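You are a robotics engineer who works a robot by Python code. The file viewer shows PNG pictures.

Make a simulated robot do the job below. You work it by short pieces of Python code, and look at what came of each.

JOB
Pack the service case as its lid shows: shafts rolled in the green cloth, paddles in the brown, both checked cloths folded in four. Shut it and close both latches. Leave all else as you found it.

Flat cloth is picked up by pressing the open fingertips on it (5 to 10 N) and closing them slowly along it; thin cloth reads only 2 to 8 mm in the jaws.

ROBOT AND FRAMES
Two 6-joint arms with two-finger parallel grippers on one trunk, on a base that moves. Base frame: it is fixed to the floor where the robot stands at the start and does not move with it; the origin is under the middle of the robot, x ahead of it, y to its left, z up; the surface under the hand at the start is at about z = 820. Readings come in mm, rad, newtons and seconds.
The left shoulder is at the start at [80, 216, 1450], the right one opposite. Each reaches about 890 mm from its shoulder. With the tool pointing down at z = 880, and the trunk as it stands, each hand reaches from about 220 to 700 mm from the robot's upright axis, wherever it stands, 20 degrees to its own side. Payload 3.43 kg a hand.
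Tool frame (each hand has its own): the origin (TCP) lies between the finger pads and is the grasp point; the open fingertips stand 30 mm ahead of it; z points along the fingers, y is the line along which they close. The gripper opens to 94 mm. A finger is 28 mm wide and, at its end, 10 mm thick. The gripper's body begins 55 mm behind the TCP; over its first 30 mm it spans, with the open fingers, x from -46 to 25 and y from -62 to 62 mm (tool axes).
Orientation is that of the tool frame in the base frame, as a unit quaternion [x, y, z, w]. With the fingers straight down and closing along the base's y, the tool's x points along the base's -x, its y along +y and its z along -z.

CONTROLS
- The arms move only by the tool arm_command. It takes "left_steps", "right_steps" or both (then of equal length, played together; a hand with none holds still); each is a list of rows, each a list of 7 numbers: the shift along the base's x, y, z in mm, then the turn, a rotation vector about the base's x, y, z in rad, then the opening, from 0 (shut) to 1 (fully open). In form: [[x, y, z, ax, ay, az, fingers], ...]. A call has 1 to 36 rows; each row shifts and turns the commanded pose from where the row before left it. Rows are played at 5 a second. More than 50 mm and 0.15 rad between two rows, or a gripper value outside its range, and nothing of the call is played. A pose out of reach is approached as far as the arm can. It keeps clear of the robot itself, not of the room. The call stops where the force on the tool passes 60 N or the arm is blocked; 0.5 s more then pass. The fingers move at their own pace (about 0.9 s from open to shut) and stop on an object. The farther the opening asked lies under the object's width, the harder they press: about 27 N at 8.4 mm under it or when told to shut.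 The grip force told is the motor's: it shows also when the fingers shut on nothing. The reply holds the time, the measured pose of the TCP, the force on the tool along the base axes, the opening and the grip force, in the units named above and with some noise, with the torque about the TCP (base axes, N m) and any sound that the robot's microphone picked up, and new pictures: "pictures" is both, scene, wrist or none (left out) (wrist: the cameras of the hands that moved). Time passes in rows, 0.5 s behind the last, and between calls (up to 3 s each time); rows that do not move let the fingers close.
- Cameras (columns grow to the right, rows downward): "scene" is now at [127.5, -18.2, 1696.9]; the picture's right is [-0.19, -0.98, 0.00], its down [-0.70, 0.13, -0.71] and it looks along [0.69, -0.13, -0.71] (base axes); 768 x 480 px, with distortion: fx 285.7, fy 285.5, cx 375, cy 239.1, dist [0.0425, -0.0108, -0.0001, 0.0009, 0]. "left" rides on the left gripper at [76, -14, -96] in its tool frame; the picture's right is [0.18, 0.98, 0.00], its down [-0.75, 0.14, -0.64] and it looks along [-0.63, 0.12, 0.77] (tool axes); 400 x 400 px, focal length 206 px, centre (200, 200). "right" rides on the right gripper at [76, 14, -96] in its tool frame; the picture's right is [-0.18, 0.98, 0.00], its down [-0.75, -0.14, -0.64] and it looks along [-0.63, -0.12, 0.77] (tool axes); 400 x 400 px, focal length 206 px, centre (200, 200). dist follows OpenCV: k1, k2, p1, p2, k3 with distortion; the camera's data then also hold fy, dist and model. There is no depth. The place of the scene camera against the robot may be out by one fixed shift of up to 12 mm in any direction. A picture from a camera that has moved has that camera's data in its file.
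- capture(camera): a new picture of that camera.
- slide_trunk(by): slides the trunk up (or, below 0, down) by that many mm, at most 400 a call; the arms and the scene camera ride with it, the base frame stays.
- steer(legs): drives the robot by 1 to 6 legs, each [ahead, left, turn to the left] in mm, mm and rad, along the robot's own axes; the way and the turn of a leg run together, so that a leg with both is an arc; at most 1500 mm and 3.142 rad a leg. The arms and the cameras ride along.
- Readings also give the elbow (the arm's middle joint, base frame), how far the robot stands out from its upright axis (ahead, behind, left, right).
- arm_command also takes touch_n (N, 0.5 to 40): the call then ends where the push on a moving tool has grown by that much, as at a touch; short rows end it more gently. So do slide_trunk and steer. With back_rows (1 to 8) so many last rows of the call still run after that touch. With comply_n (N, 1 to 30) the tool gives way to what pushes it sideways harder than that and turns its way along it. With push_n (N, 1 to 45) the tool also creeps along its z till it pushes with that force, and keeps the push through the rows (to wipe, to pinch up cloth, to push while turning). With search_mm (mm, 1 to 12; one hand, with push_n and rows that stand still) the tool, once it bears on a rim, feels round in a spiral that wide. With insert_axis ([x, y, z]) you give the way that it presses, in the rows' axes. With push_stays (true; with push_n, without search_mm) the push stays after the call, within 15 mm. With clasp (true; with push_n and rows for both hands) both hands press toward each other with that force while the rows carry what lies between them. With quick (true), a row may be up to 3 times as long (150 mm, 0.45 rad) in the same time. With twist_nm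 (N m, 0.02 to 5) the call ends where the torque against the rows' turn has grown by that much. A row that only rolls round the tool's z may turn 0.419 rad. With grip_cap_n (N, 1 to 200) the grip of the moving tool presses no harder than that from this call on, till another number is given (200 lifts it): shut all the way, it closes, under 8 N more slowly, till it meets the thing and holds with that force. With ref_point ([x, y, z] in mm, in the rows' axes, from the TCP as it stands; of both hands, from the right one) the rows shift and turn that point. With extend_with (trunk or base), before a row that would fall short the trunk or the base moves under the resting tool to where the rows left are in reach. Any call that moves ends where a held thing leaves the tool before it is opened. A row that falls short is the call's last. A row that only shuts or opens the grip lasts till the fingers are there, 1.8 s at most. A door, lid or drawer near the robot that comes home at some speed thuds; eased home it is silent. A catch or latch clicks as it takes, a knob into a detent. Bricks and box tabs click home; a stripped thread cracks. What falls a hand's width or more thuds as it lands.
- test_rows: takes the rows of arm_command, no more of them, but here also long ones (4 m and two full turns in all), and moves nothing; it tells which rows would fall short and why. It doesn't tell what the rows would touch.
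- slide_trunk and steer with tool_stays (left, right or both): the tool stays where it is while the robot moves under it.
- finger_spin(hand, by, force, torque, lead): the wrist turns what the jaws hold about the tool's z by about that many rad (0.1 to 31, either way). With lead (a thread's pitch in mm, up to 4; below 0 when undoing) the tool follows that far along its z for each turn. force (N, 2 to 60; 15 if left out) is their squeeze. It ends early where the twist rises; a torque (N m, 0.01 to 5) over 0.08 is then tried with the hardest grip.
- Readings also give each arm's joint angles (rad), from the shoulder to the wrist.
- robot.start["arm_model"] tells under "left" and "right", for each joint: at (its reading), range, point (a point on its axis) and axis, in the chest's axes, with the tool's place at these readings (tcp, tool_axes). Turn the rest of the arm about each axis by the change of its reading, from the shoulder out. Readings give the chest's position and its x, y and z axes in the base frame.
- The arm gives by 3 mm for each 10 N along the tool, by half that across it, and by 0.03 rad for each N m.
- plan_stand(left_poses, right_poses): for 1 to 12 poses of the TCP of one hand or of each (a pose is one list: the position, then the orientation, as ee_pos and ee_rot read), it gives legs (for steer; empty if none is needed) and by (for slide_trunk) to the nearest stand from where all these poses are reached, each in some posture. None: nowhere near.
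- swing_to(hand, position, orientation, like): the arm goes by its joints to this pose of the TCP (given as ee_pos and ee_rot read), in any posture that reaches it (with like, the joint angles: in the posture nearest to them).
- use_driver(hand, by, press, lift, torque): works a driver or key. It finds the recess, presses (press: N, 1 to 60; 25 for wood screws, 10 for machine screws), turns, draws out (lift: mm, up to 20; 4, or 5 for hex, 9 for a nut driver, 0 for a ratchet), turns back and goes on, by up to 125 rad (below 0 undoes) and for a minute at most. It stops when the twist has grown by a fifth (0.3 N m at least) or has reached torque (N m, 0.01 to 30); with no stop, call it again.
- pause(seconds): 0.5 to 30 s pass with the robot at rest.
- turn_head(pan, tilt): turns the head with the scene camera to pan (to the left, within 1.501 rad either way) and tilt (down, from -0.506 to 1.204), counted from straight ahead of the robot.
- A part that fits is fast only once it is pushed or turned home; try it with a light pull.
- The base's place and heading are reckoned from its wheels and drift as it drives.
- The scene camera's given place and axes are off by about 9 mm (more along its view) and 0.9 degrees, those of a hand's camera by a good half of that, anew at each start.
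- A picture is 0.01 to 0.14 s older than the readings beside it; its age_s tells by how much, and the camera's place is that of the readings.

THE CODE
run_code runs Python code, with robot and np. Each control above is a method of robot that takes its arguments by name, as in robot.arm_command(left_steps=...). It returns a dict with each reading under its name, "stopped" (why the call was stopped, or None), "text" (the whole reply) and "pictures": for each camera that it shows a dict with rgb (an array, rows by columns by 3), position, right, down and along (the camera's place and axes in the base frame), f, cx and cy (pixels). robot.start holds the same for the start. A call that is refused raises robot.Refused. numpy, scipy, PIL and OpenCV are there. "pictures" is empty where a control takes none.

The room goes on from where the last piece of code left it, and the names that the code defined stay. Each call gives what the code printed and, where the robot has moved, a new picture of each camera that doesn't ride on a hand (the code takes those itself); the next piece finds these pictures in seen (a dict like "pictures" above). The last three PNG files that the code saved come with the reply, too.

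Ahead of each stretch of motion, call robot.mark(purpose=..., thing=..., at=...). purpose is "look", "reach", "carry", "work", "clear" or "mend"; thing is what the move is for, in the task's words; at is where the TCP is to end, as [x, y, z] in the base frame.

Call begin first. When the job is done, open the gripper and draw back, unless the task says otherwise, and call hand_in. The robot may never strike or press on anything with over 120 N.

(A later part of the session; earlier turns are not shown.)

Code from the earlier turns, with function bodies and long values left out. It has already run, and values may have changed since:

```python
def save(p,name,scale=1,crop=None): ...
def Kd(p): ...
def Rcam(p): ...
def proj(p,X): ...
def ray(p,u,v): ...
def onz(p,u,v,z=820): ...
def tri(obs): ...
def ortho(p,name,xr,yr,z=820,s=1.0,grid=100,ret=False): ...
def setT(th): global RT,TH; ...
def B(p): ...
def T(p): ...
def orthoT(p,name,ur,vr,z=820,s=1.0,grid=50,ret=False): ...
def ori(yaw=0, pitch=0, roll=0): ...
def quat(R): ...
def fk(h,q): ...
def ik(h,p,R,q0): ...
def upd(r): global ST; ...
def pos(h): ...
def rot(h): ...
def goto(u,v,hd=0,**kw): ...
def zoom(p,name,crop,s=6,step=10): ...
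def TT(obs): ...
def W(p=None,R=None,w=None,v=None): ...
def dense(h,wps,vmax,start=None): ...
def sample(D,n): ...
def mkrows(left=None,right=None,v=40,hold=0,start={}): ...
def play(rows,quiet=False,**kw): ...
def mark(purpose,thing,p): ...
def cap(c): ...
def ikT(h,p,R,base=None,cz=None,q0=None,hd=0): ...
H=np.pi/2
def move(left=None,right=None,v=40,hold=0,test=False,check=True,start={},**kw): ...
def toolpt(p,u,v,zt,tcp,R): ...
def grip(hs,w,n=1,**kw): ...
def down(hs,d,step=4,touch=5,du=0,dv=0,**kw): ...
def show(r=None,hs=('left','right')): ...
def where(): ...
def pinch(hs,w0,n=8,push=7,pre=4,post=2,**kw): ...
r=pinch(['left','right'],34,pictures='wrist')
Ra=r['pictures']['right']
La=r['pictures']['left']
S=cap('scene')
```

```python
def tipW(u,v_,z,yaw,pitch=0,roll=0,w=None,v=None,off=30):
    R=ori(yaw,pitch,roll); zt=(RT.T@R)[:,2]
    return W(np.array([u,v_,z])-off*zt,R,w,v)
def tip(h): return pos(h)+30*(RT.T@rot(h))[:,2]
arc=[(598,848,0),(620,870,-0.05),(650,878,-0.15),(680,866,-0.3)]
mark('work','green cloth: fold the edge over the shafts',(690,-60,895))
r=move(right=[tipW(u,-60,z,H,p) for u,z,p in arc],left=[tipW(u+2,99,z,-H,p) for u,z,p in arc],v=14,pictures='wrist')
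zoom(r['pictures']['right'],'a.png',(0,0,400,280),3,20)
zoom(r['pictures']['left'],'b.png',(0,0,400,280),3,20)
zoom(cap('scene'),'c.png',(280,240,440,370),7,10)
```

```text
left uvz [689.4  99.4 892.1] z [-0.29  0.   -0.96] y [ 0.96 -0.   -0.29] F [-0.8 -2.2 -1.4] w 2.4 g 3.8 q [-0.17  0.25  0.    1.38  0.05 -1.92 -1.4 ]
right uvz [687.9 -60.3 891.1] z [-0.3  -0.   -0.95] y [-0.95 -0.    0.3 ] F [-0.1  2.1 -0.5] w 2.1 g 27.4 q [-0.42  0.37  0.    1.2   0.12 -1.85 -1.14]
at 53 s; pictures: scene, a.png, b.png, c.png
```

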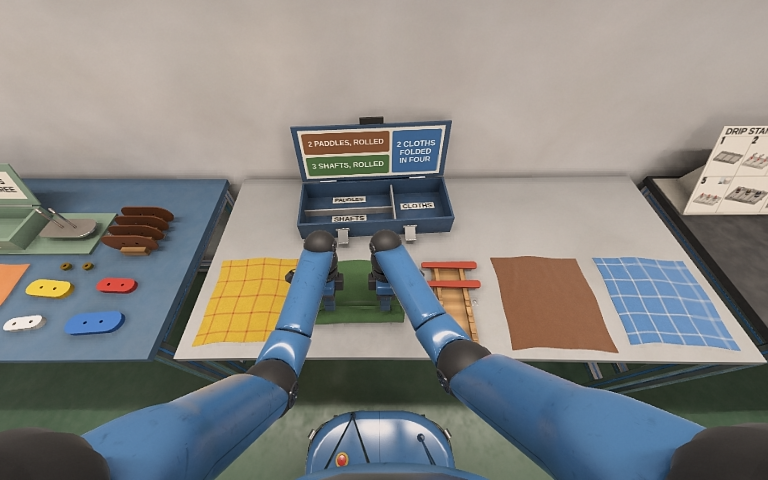

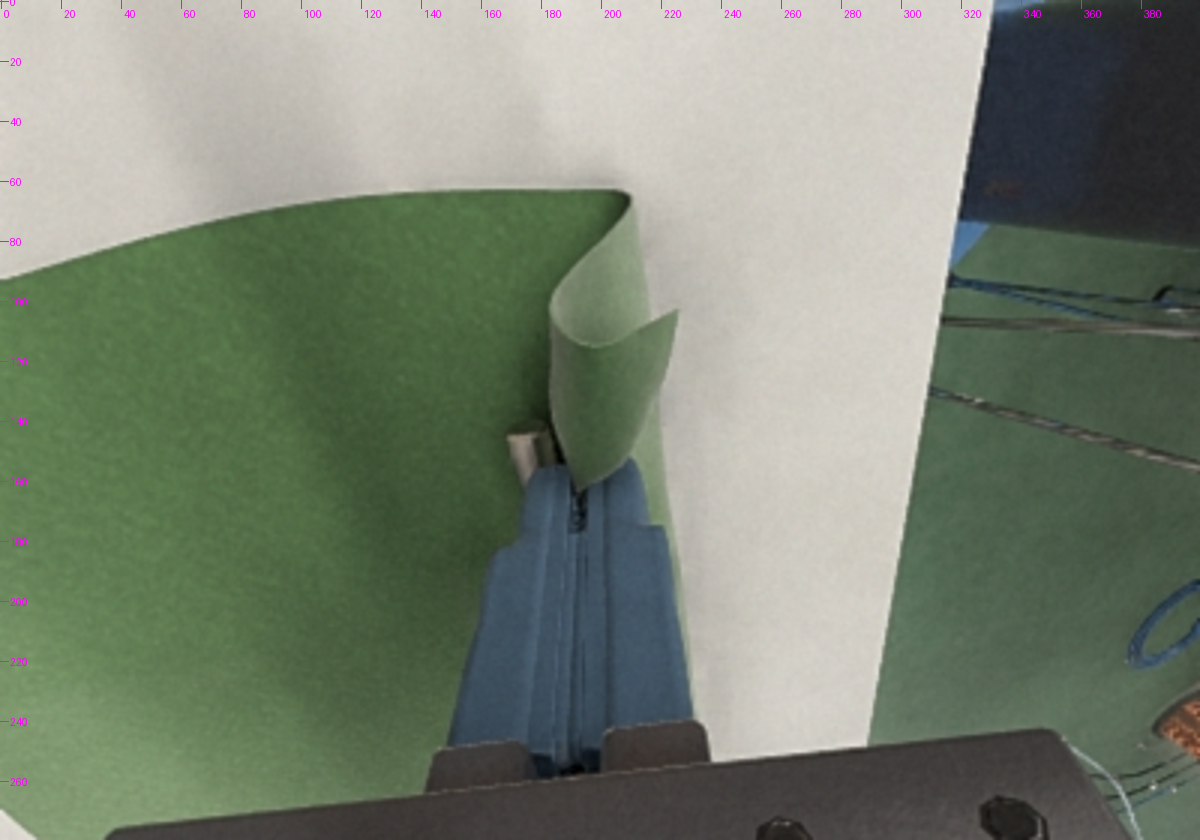

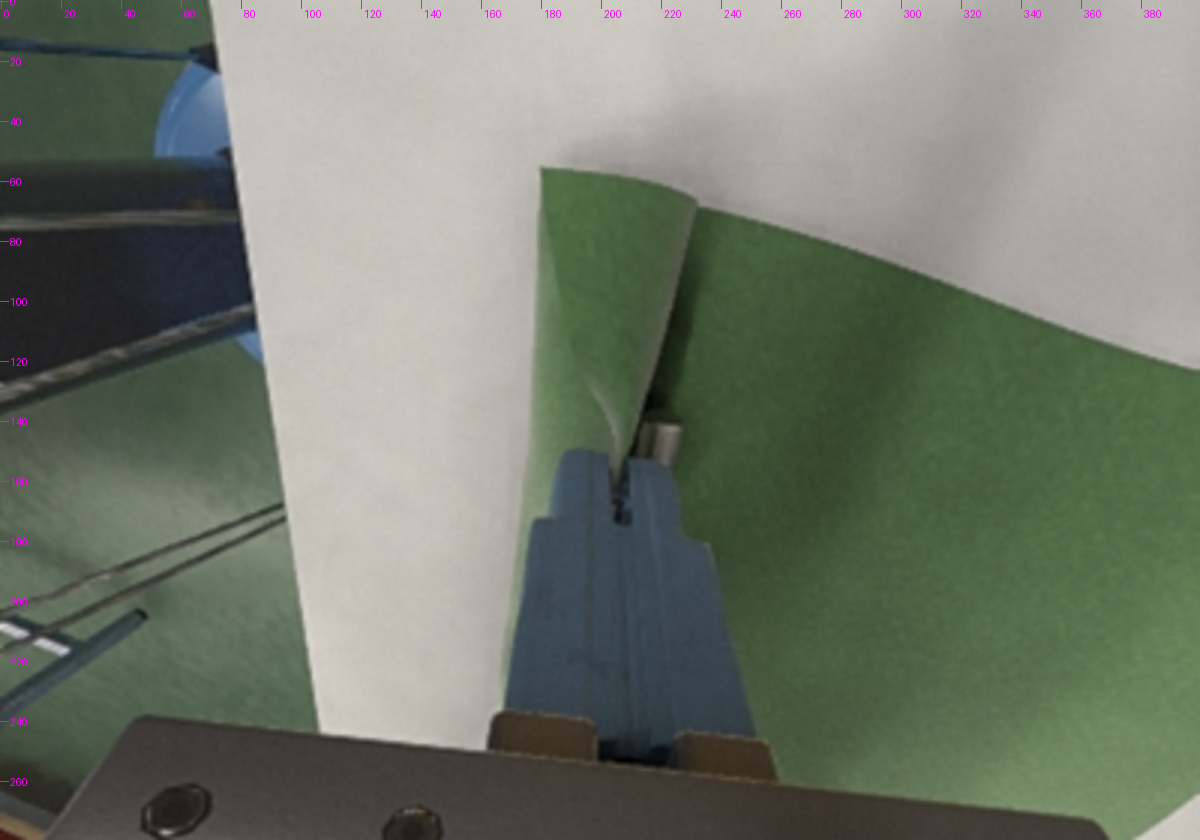

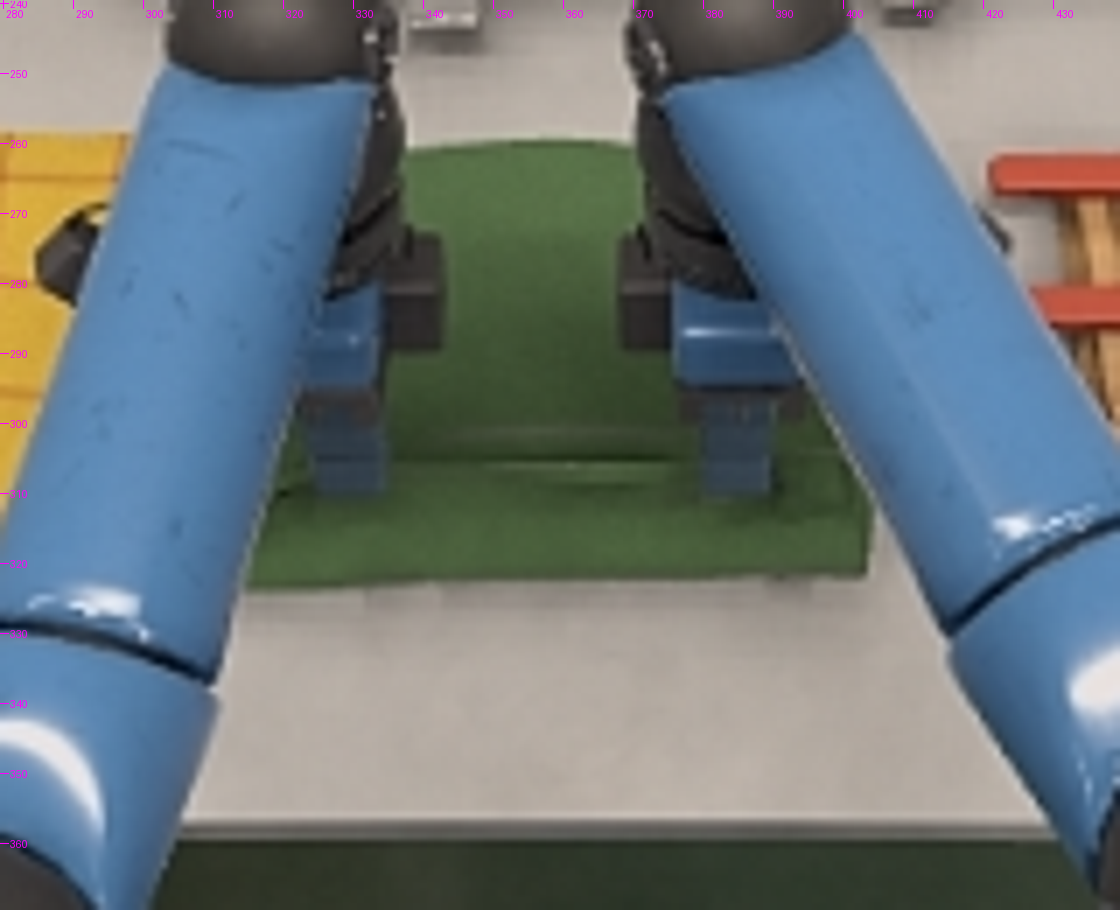

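```python
print(T(onz(r['pictures']['right'],175,143,831)),T(onz(r['pictures']['left'],220,140,831)))
arc=[(703,855,-0.42),(720,840,-0.55)]
r=move(right=[tipW(u,-60,z,H,p) for u,z,p in arc],left=[tipW(u+2,99,z,-H,p) for u,z,p in arc],v=10,pictures='wrist')
def trio(r=None,crop=(280,240,440,370),s=7):
    P=r['pictures'] if r else {}
    a=P.get('right') or cap('right'); b=P.get('left') or cap('left'); c=P.get('scene') or cap('scene')
    zoom(a,'a.png',(0,0,400,280),3,20); zoom(b,'b.png',(0,0,400,280),3,20); zoom(c,'c.png',crop,s,10)
    return a,b,c
Ra,La,Sa=trio(r)
```

```text
[688.19785678 -71.69775705 831.        ] [685.32931753 111.44884056 831.        ]
TEST: right hand would fall short: row 6, 7 (row 6: the arm is stretched; short by 5.0 mm and 0.017 rad; the last pose is in reach with the trunk moved by -50.0 mm; with extend_with the robot looks for a place from which the rows are in reach)
Traceback (most recent call last):
  File "code22", line 4, in <module>
    r=move(right=[tipW(u,-60,z,H,p) for u,z,p in arc],left=[tipW(u+2,99,z,-H,p) for u,z,p in arc],v=10,pictures='wrist')
  File "code8", line 8, in move
    print('TEST:',t['text']); raise RuntimeError('rows fall short')
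                              ^^^^^^^^^^^^^^^^^^^^^^^^^^^^^^^^^^^^^
RuntimeError: rows fall short
at 55 s; pictures: scene
```

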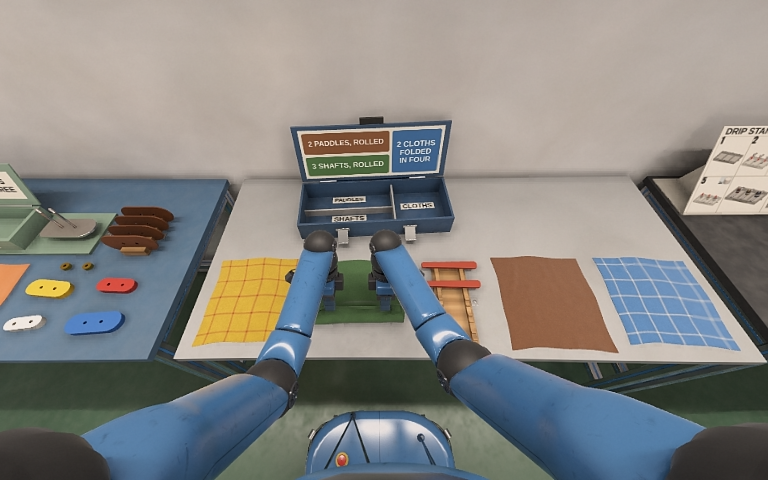

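```python
def trio(r=None,crop=(280,240,440,370),s=7):
    P=r['pictures'] if r else {}
    a=P.get('right') or cap('right'); b=P.get('left') or cap('left'); c=P.get('scene') or cap('scene')
    zoom(a,'a.png',(0,0,400,280),3,20); zoom(b,'b.png',(0,0,400,280),3,20); zoom(c,'c.png',crop,s,10)
    return a,b,c
arc=[(703,855,-0.38),(719,839,-0.44)]
r=move(right=[tipW(u,-60,z,H,p) for u,z,p in arc],left=[tipW(u+2,99,z,-H,p) for u,z,p in arc],v=10,pictures='wrist')
Ra,La,Sa=trio(r)
```

```text
left uvz [734.2  99.4 865.6] z [-0.43 -0.   -0.9 ] y [ 0.9   0.   -0.43] F [-0.6 -0.7 -1.1] w 2.4 g 3.8 q [-0.14  0.52  0.    0.85  0.07 -1.8  -1.42]
right uvz [732.3 -60.3 866.1] z [-0.42  0.   -0.91] y [-0.91  0.01  0.42] F [-0.7  2.4 -1. ] w 2.1 g 26.8 q [-0.37  0.68  0.    0.55  0.15 -1.65 -1.22]
at 57 s; pictures: scene, a.png, b.png, c.png
```

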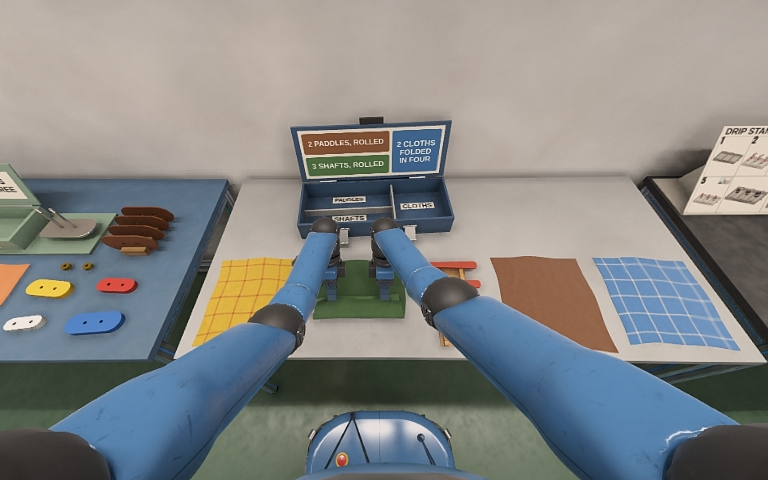

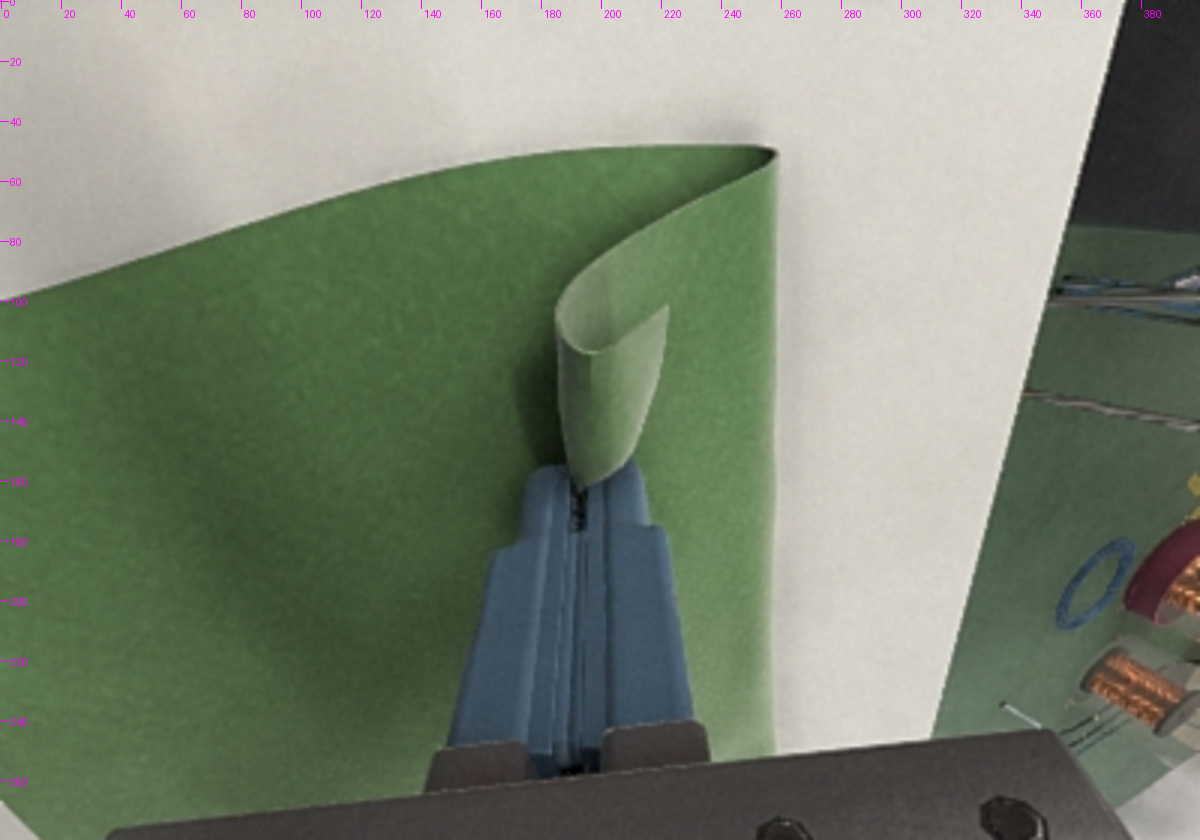

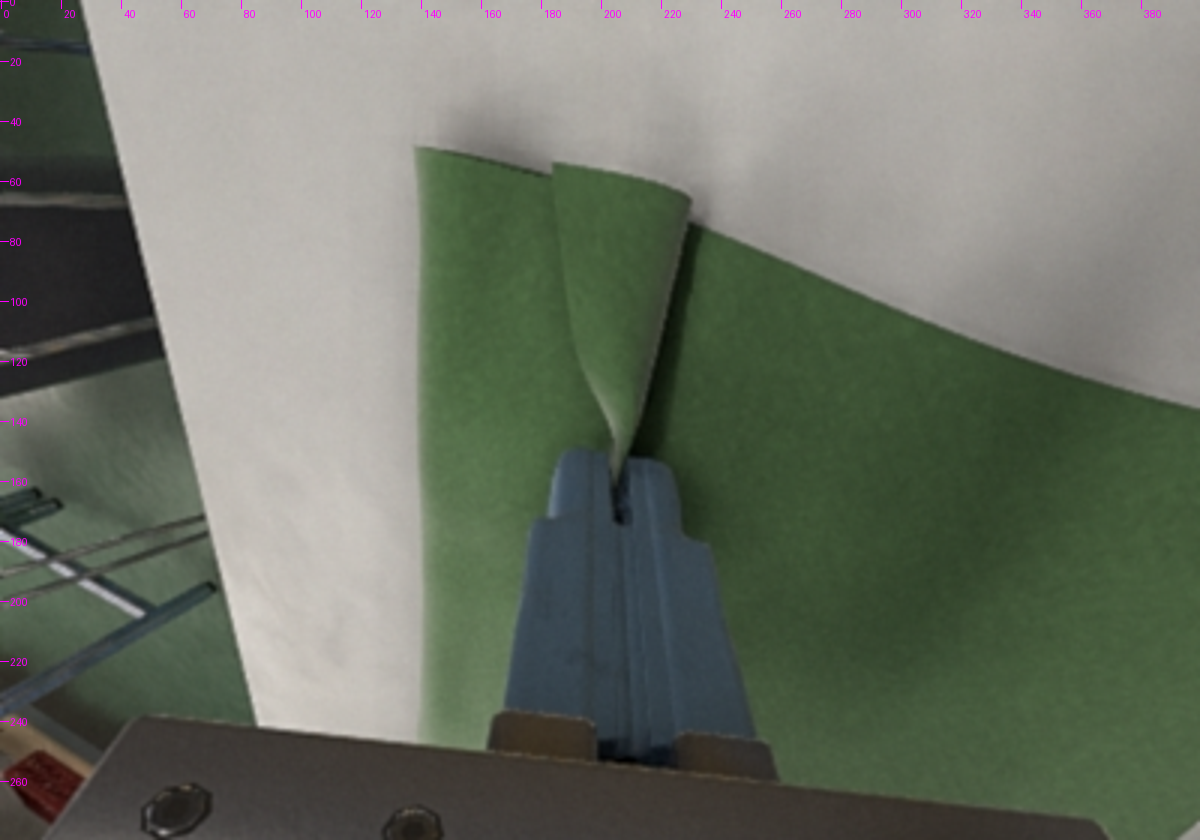

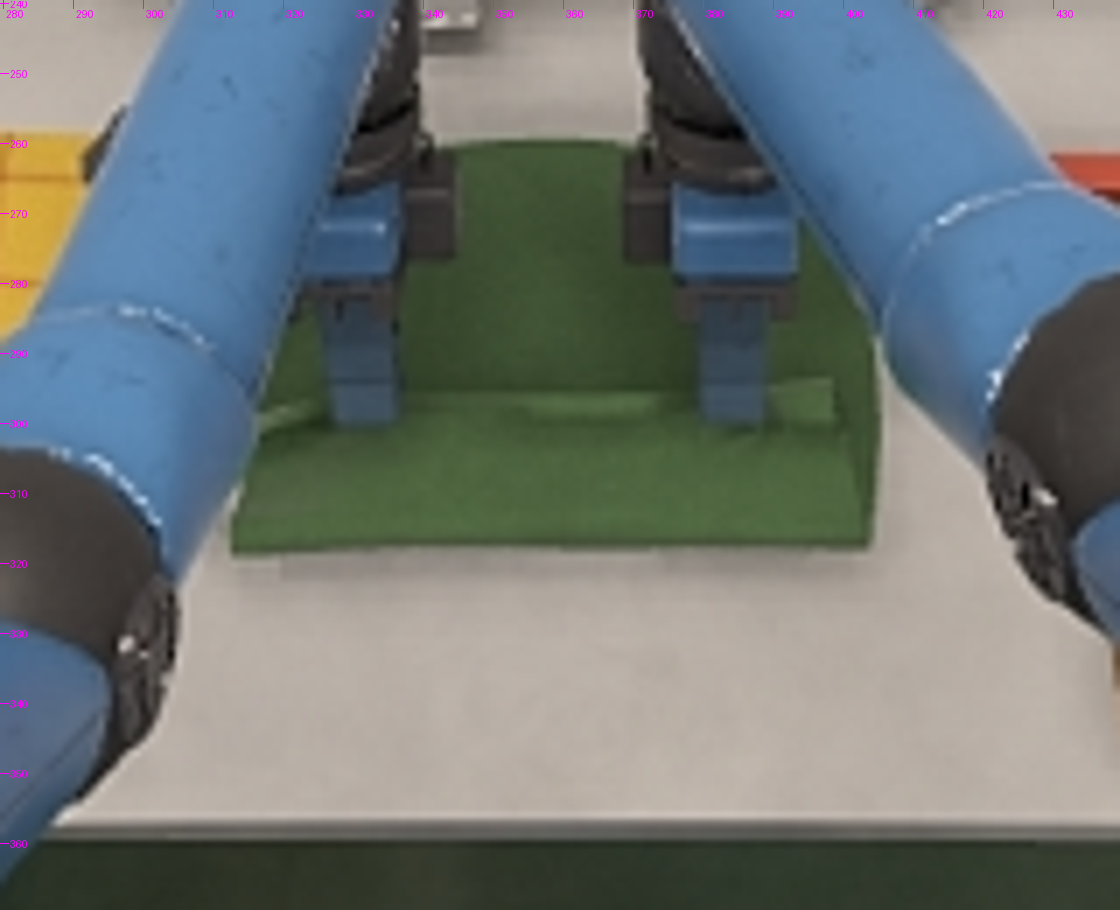

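```python
show()
mark('clear','green cloth: flap',(755,-60,900))
grip(['left','right'],18,2)
arc=[(730,833,-0.3),(752,833,-0.12),(762,850,-0.05),(762,880,0)]
r=move(right=[tipW(u,-60,z,H,p,w=18) for u,z,p in arc],left=[tipW(u+2,99,z,-H,p,w=18) for u,z,p in arc],v=12,pictures='wrist')
Ra,La,Sa=trio(r)
```

```text
left uvz [734.2  99.4 865.6] z [-0.43 -0.   -0.9 ] y [ 0.9   0.   -0.43] F [-0.6 -0.7 -1.1] w 2.4 g 3.8 q [-0.14  0.52  0.    0.85  0.07 -1.8  -1.42]
right uvz [732.3 -60.3 866.1] z [-0.42  0.   -0.91] y [-0.91  0.01  0.42] F [-0.7  2.4 -1. ] w 2.1 g 26.8 q [-0.37  0.68  0.    0.55  0.15 -1.65 -1.22]
left uvz [734.2  99.4 865.5] z [-0.43 -0.   -0.9 ] y [ 0.9   0.   -0.43] F [ 0.4  0.1 -1.3] w 18.2 g 0.0 q [-0.14  0.52  0.    0.85  0.07 -1.8  -1.42]
right uvz [732.2 -60.3 865.9] z [-0.42  0.   -0.91] y [-0.91  0.01  0.42] F [-0.5  2.4 -0.5] w 17.8 g 0.0 q [-0.37  0.68  0.    0.56  0.15 -1.65 -1.22]
left uvz [764.5  98.6 909.8] z [-0.01  0.   -1.  ] y [ 1.   -0.   -0.01] F [-2.8 -4.  -0.7] w 18.2 g 0.1 q [-0.16  0.29  0.    1.4  -0.   -1.7  -1.4 ]
right uvz [761.4 -59.9 909.9] z [ 0. -0. -1.] y [-1. -0. -0.] F [-0.6  1.1 -0.7] w 17.8 g 0.0 q [-0.42  0.39  0.    1.26 -0.   -1.64 -1.16]
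at 60 s; pictures: scene, a.png, b.png, c.png
```

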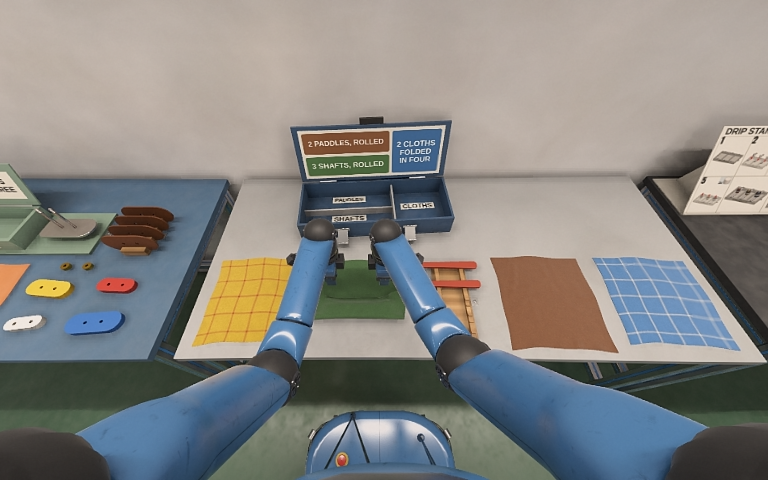

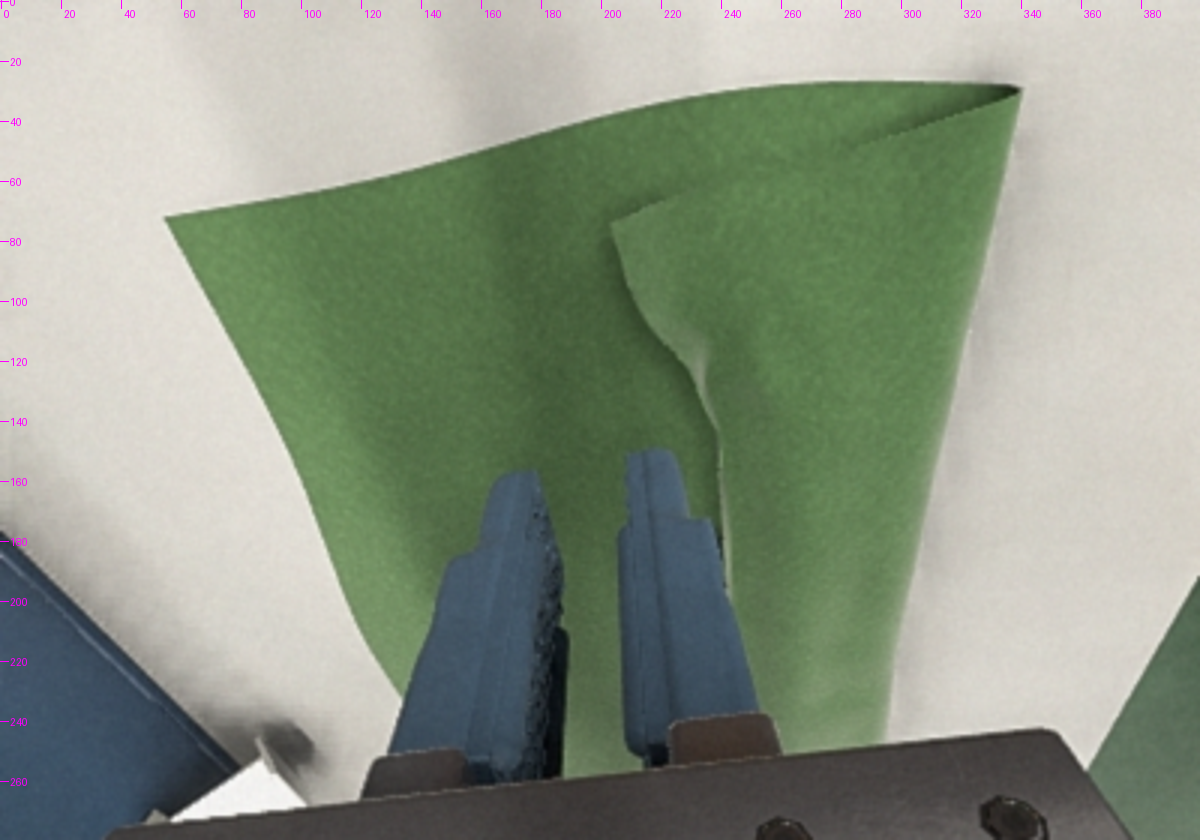

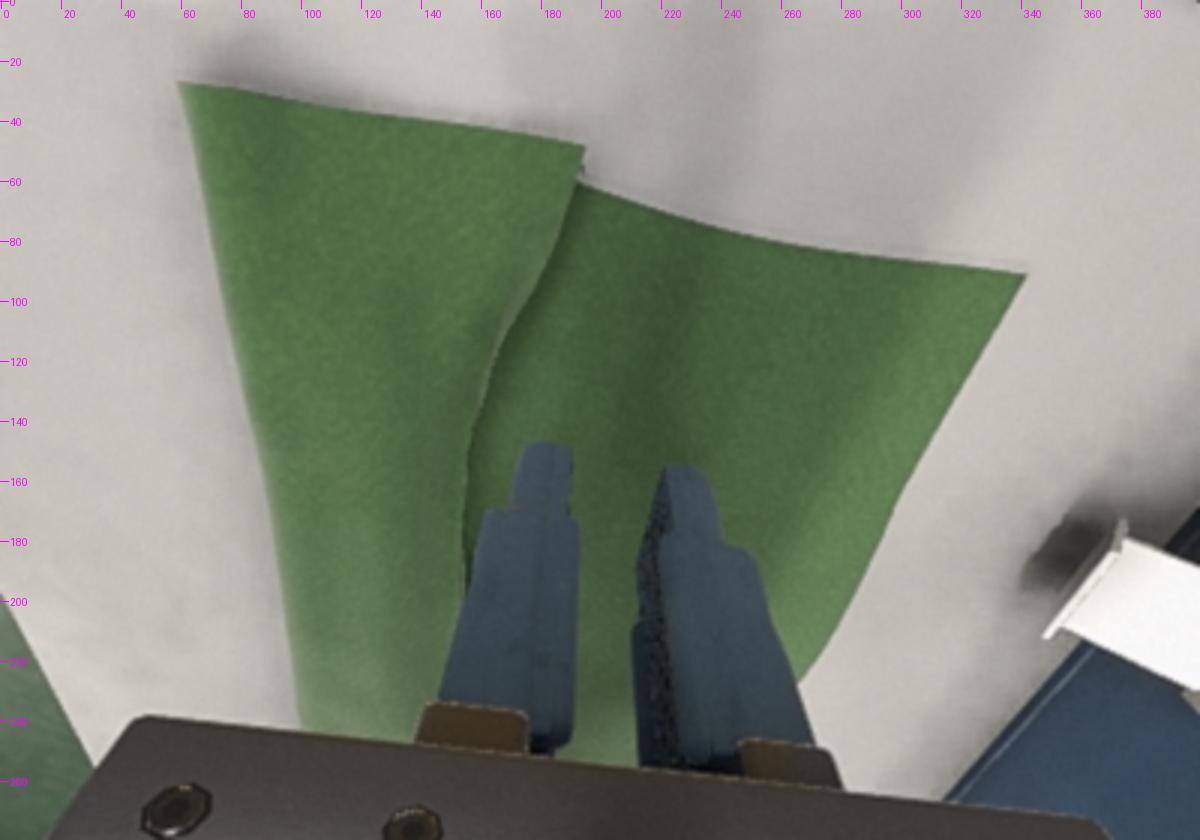

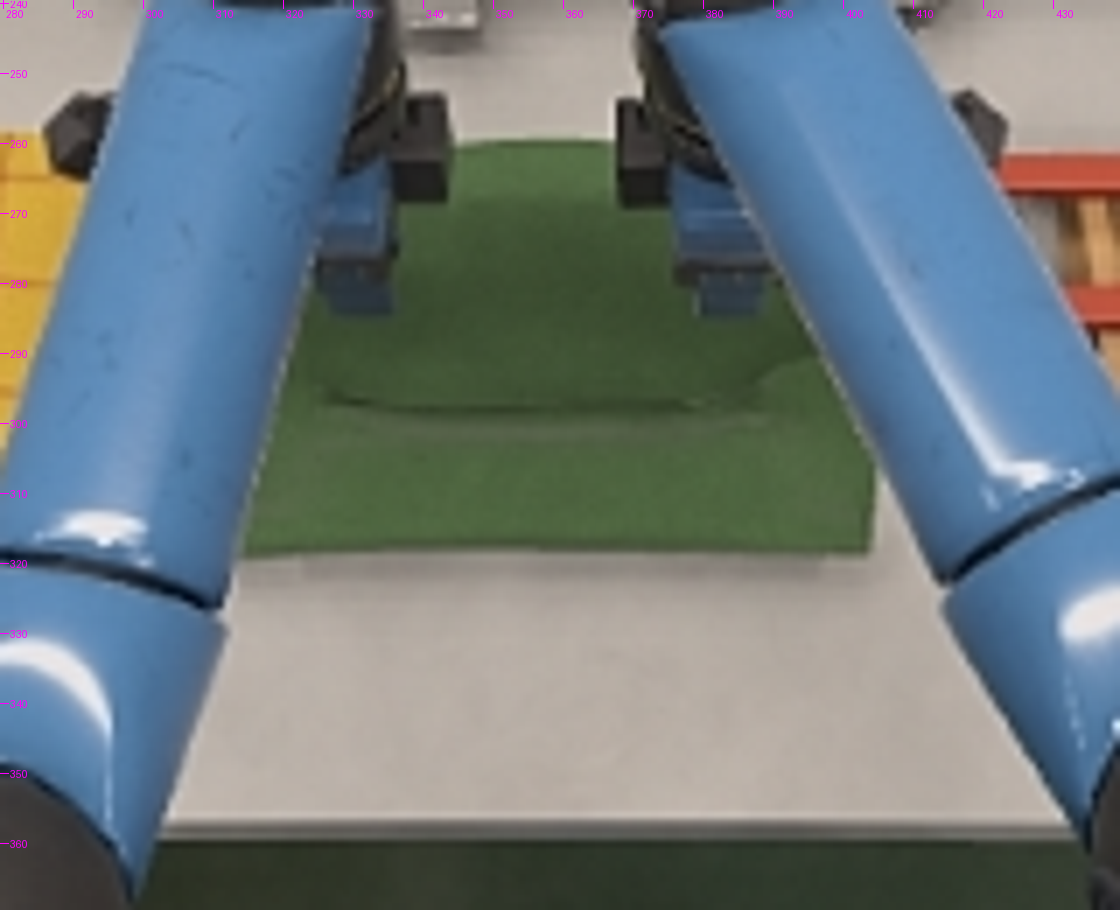

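```python
orthoT(Ra,'a.png',(620,920),(-160,100),824,3,20)
orthoT(La,'b.png',(620,920),(-60,200),824,3,20)
mark('reach','green cloth: far edge',(858,-60,856))
r=goto(291,-37); show(r); where()
orthoT(r['pictures']['scene'],'c.png',(520,920),(-220,220),824,2.5,50)
```

```text
left uvz [827.   99.5 908.9] z [-0.  0. -1.] y [ 1. -0. -0.] F [-0.9 -1.3  1.2] w 18.2 g 0.1 q [-0.16  0.29  0.    1.4  -0.   -1.7  -1.4 ]
right uvz [824.7 -59.  908.9] z [ 0.  0. -1.] y [-1. -0.  0.] F [-0.2  0.9 -0.9] w 17.8 g 0.0 q [-0.42  0.39  0.    1.25 -0.   -1.64 -1.16]
base [292. -40.] -0.001 chest z 1449.4 t 61.5
at 62 s; pictures: scene, a.png, b.png, c.png
```

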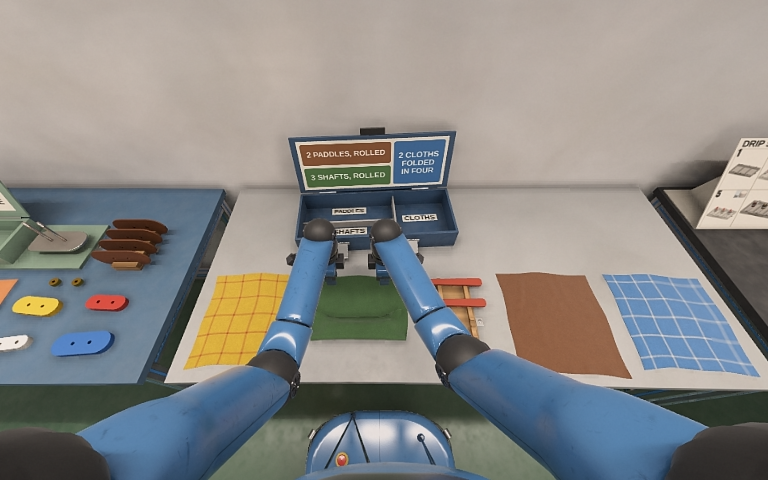

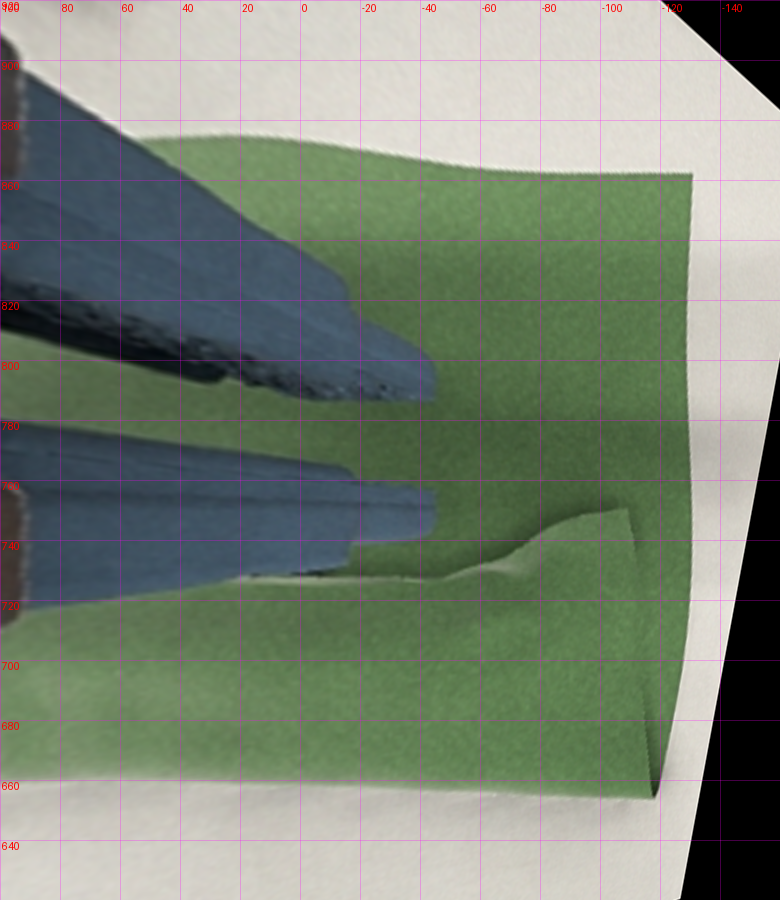

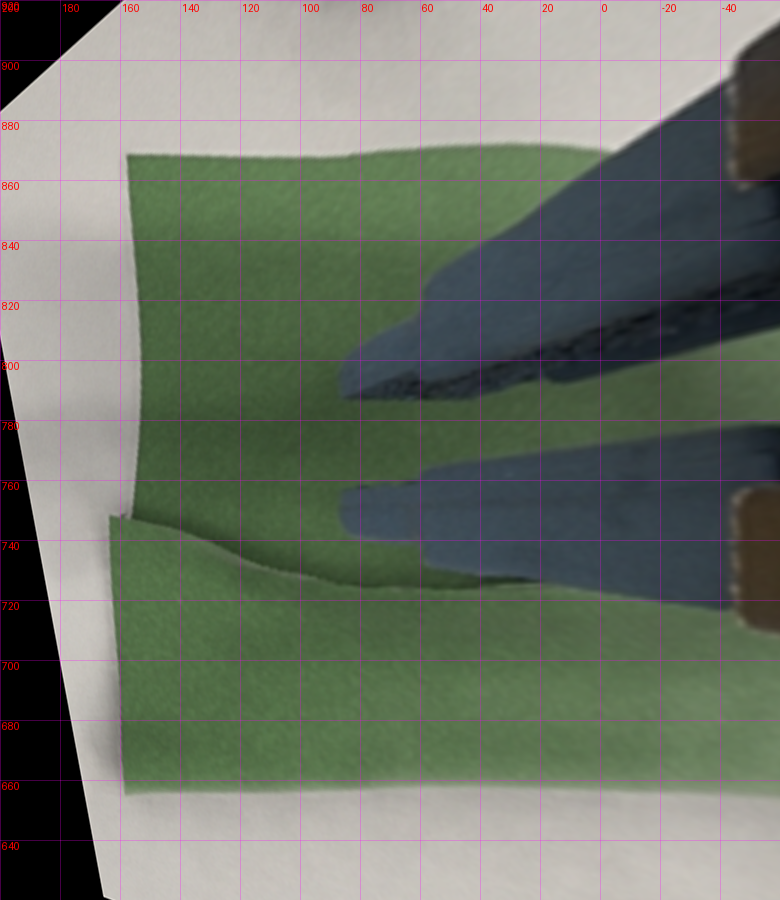

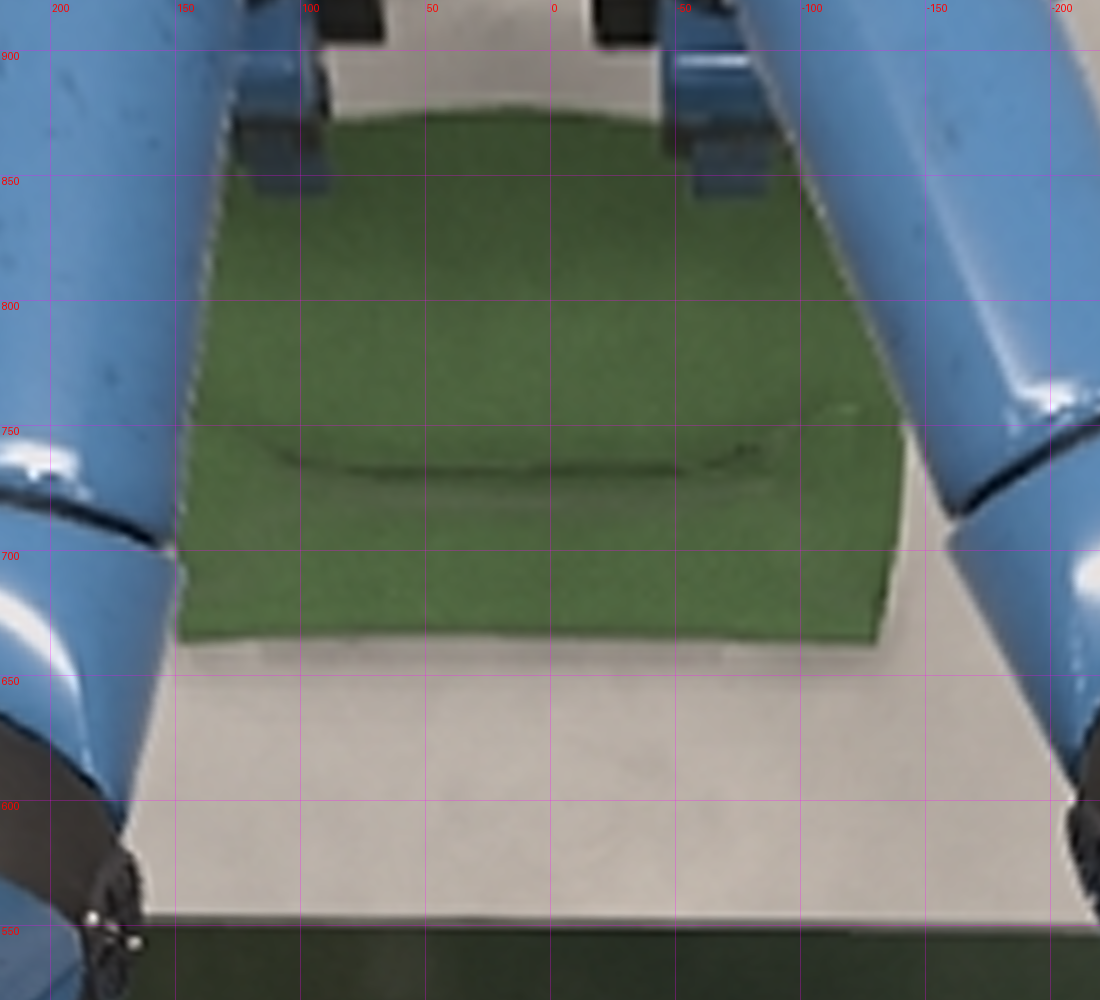

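```python
def pinch(hs,w0,n=8,push=7,pre=4,post=2,shift=None,**kw):
    if isinstance(hs,str): hs=[hs]
    rows={}
    for h in hs:
        s=np.zeros(3) if shift is None else B(list(shift[h] if isinstance(shift,dict) else shift)+[0])
        R=[[0,0,0,0,0,0,min(1,w0/94)]]*pre
        ws=list(np.linspace(w0,0,n+1)[1:])+[0]*post
        for i,w in enumerate(ws):
            d=s/n if 1<=i<=n else s*0      # the gripper starts about a row late
            R.append([float(d[0]),float(d[1]),0,0,0,0,float(min(1,w/94))])
        rows[h+'_steps']=R
    return play(rows,push_n=push,**kw)
r=move(right=[W((848,-63,880),w=34),W((852,-65,855),ori(H),v=12)],left=[W((853,96,880),w=34),W((857,95,855),ori(-H),v=12)],v=25,pictures='wrist')
orthoT(r['pictures']['right'],'a.png',(760,920),(-160,20),823,4,20)
orthoT(r['pictures']['left'],'b.png',(760,920),(20,200),823,4,20)
```

```text
left uvz [855.2  95.4 856. ] z [-0.  0. -1.] y [ 1. -0. -0.] F [ 0.3 -1.4  0.8] w 34.3 g 0.1 q [-0.16  0.41  0.    1.06 -0.   -1.47 -1.4 ]
right uvz [850.5 -65.3 856.1] z [ 0. -0. -1.] y [-1. -0. -0.] F [-1.2  1.  -0.2] w 33.9 g 0.0 q [-0.38  0.5   0.    0.9  -0.   -1.4  -1.2 ]
at 63 s; pictures: scene, a.png, b.png
```

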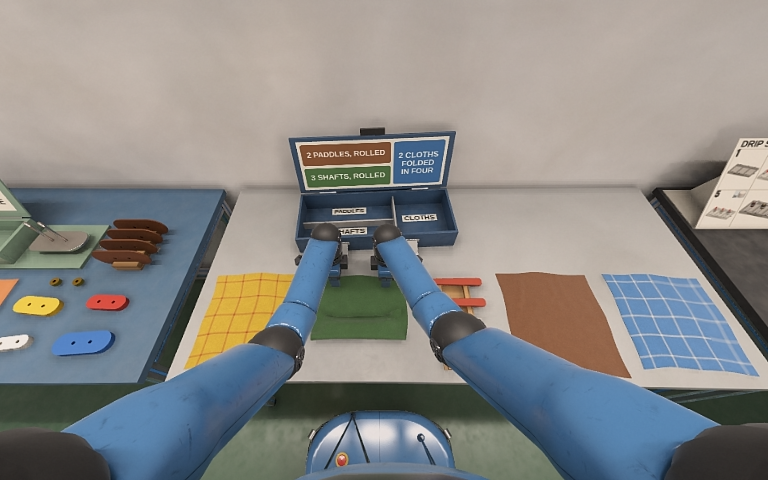

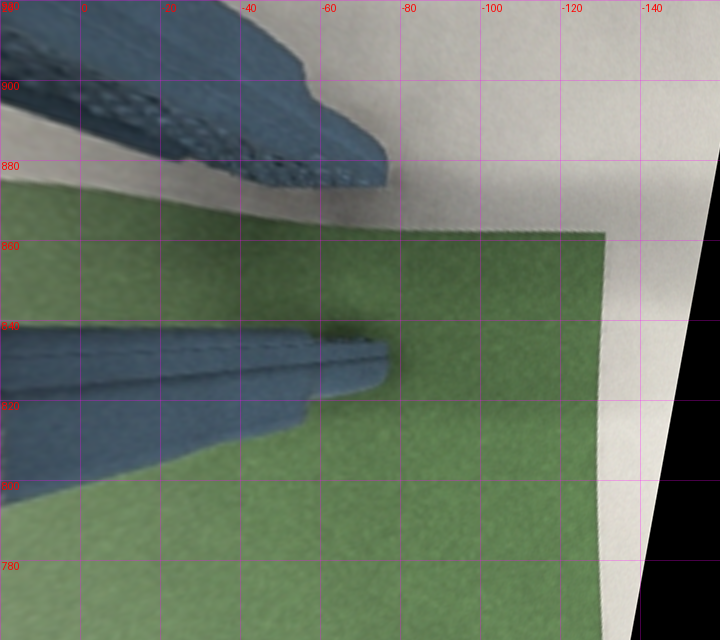

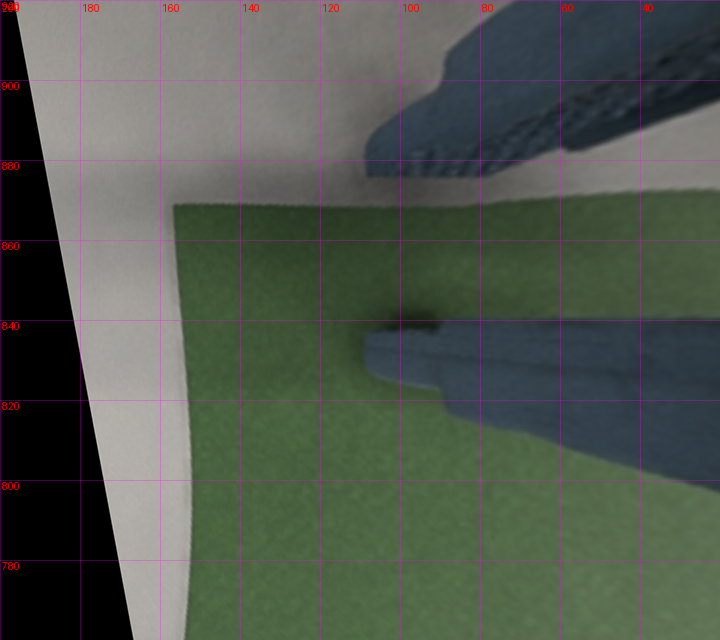

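```python
mark('work','green cloth: pinch the far edge',(836,-65,852))
r=pinch(['left','right'],34,n=7,pre=3,post=2,shift=(-15,0),pictures='wrist')
Ra,La,Sa=trio(r,(280,250,440,380))
```

```text
left uvz [840.8  96.2 851.2] z [ 0. -0. -1.] y [ 1. -0.  0.] F [-1.1 -1.8  7.6] w 7.3 g 17.0 q [-0.16  0.36  0.    1.11  0.   -1.47 -1.41]
right uvz [836.6 -64.  851.2] z [ 0.01  0.   -1.  ] y [-1.   -0.   -0.01] F [ 3.1 -0.1  8. ] w 5.9 g 4.3 q [-0.39  0.46  0.    0.96  0.   -1.41 -1.18]
at 67 s; pictures: scene, a.png, b.png, c.png
```

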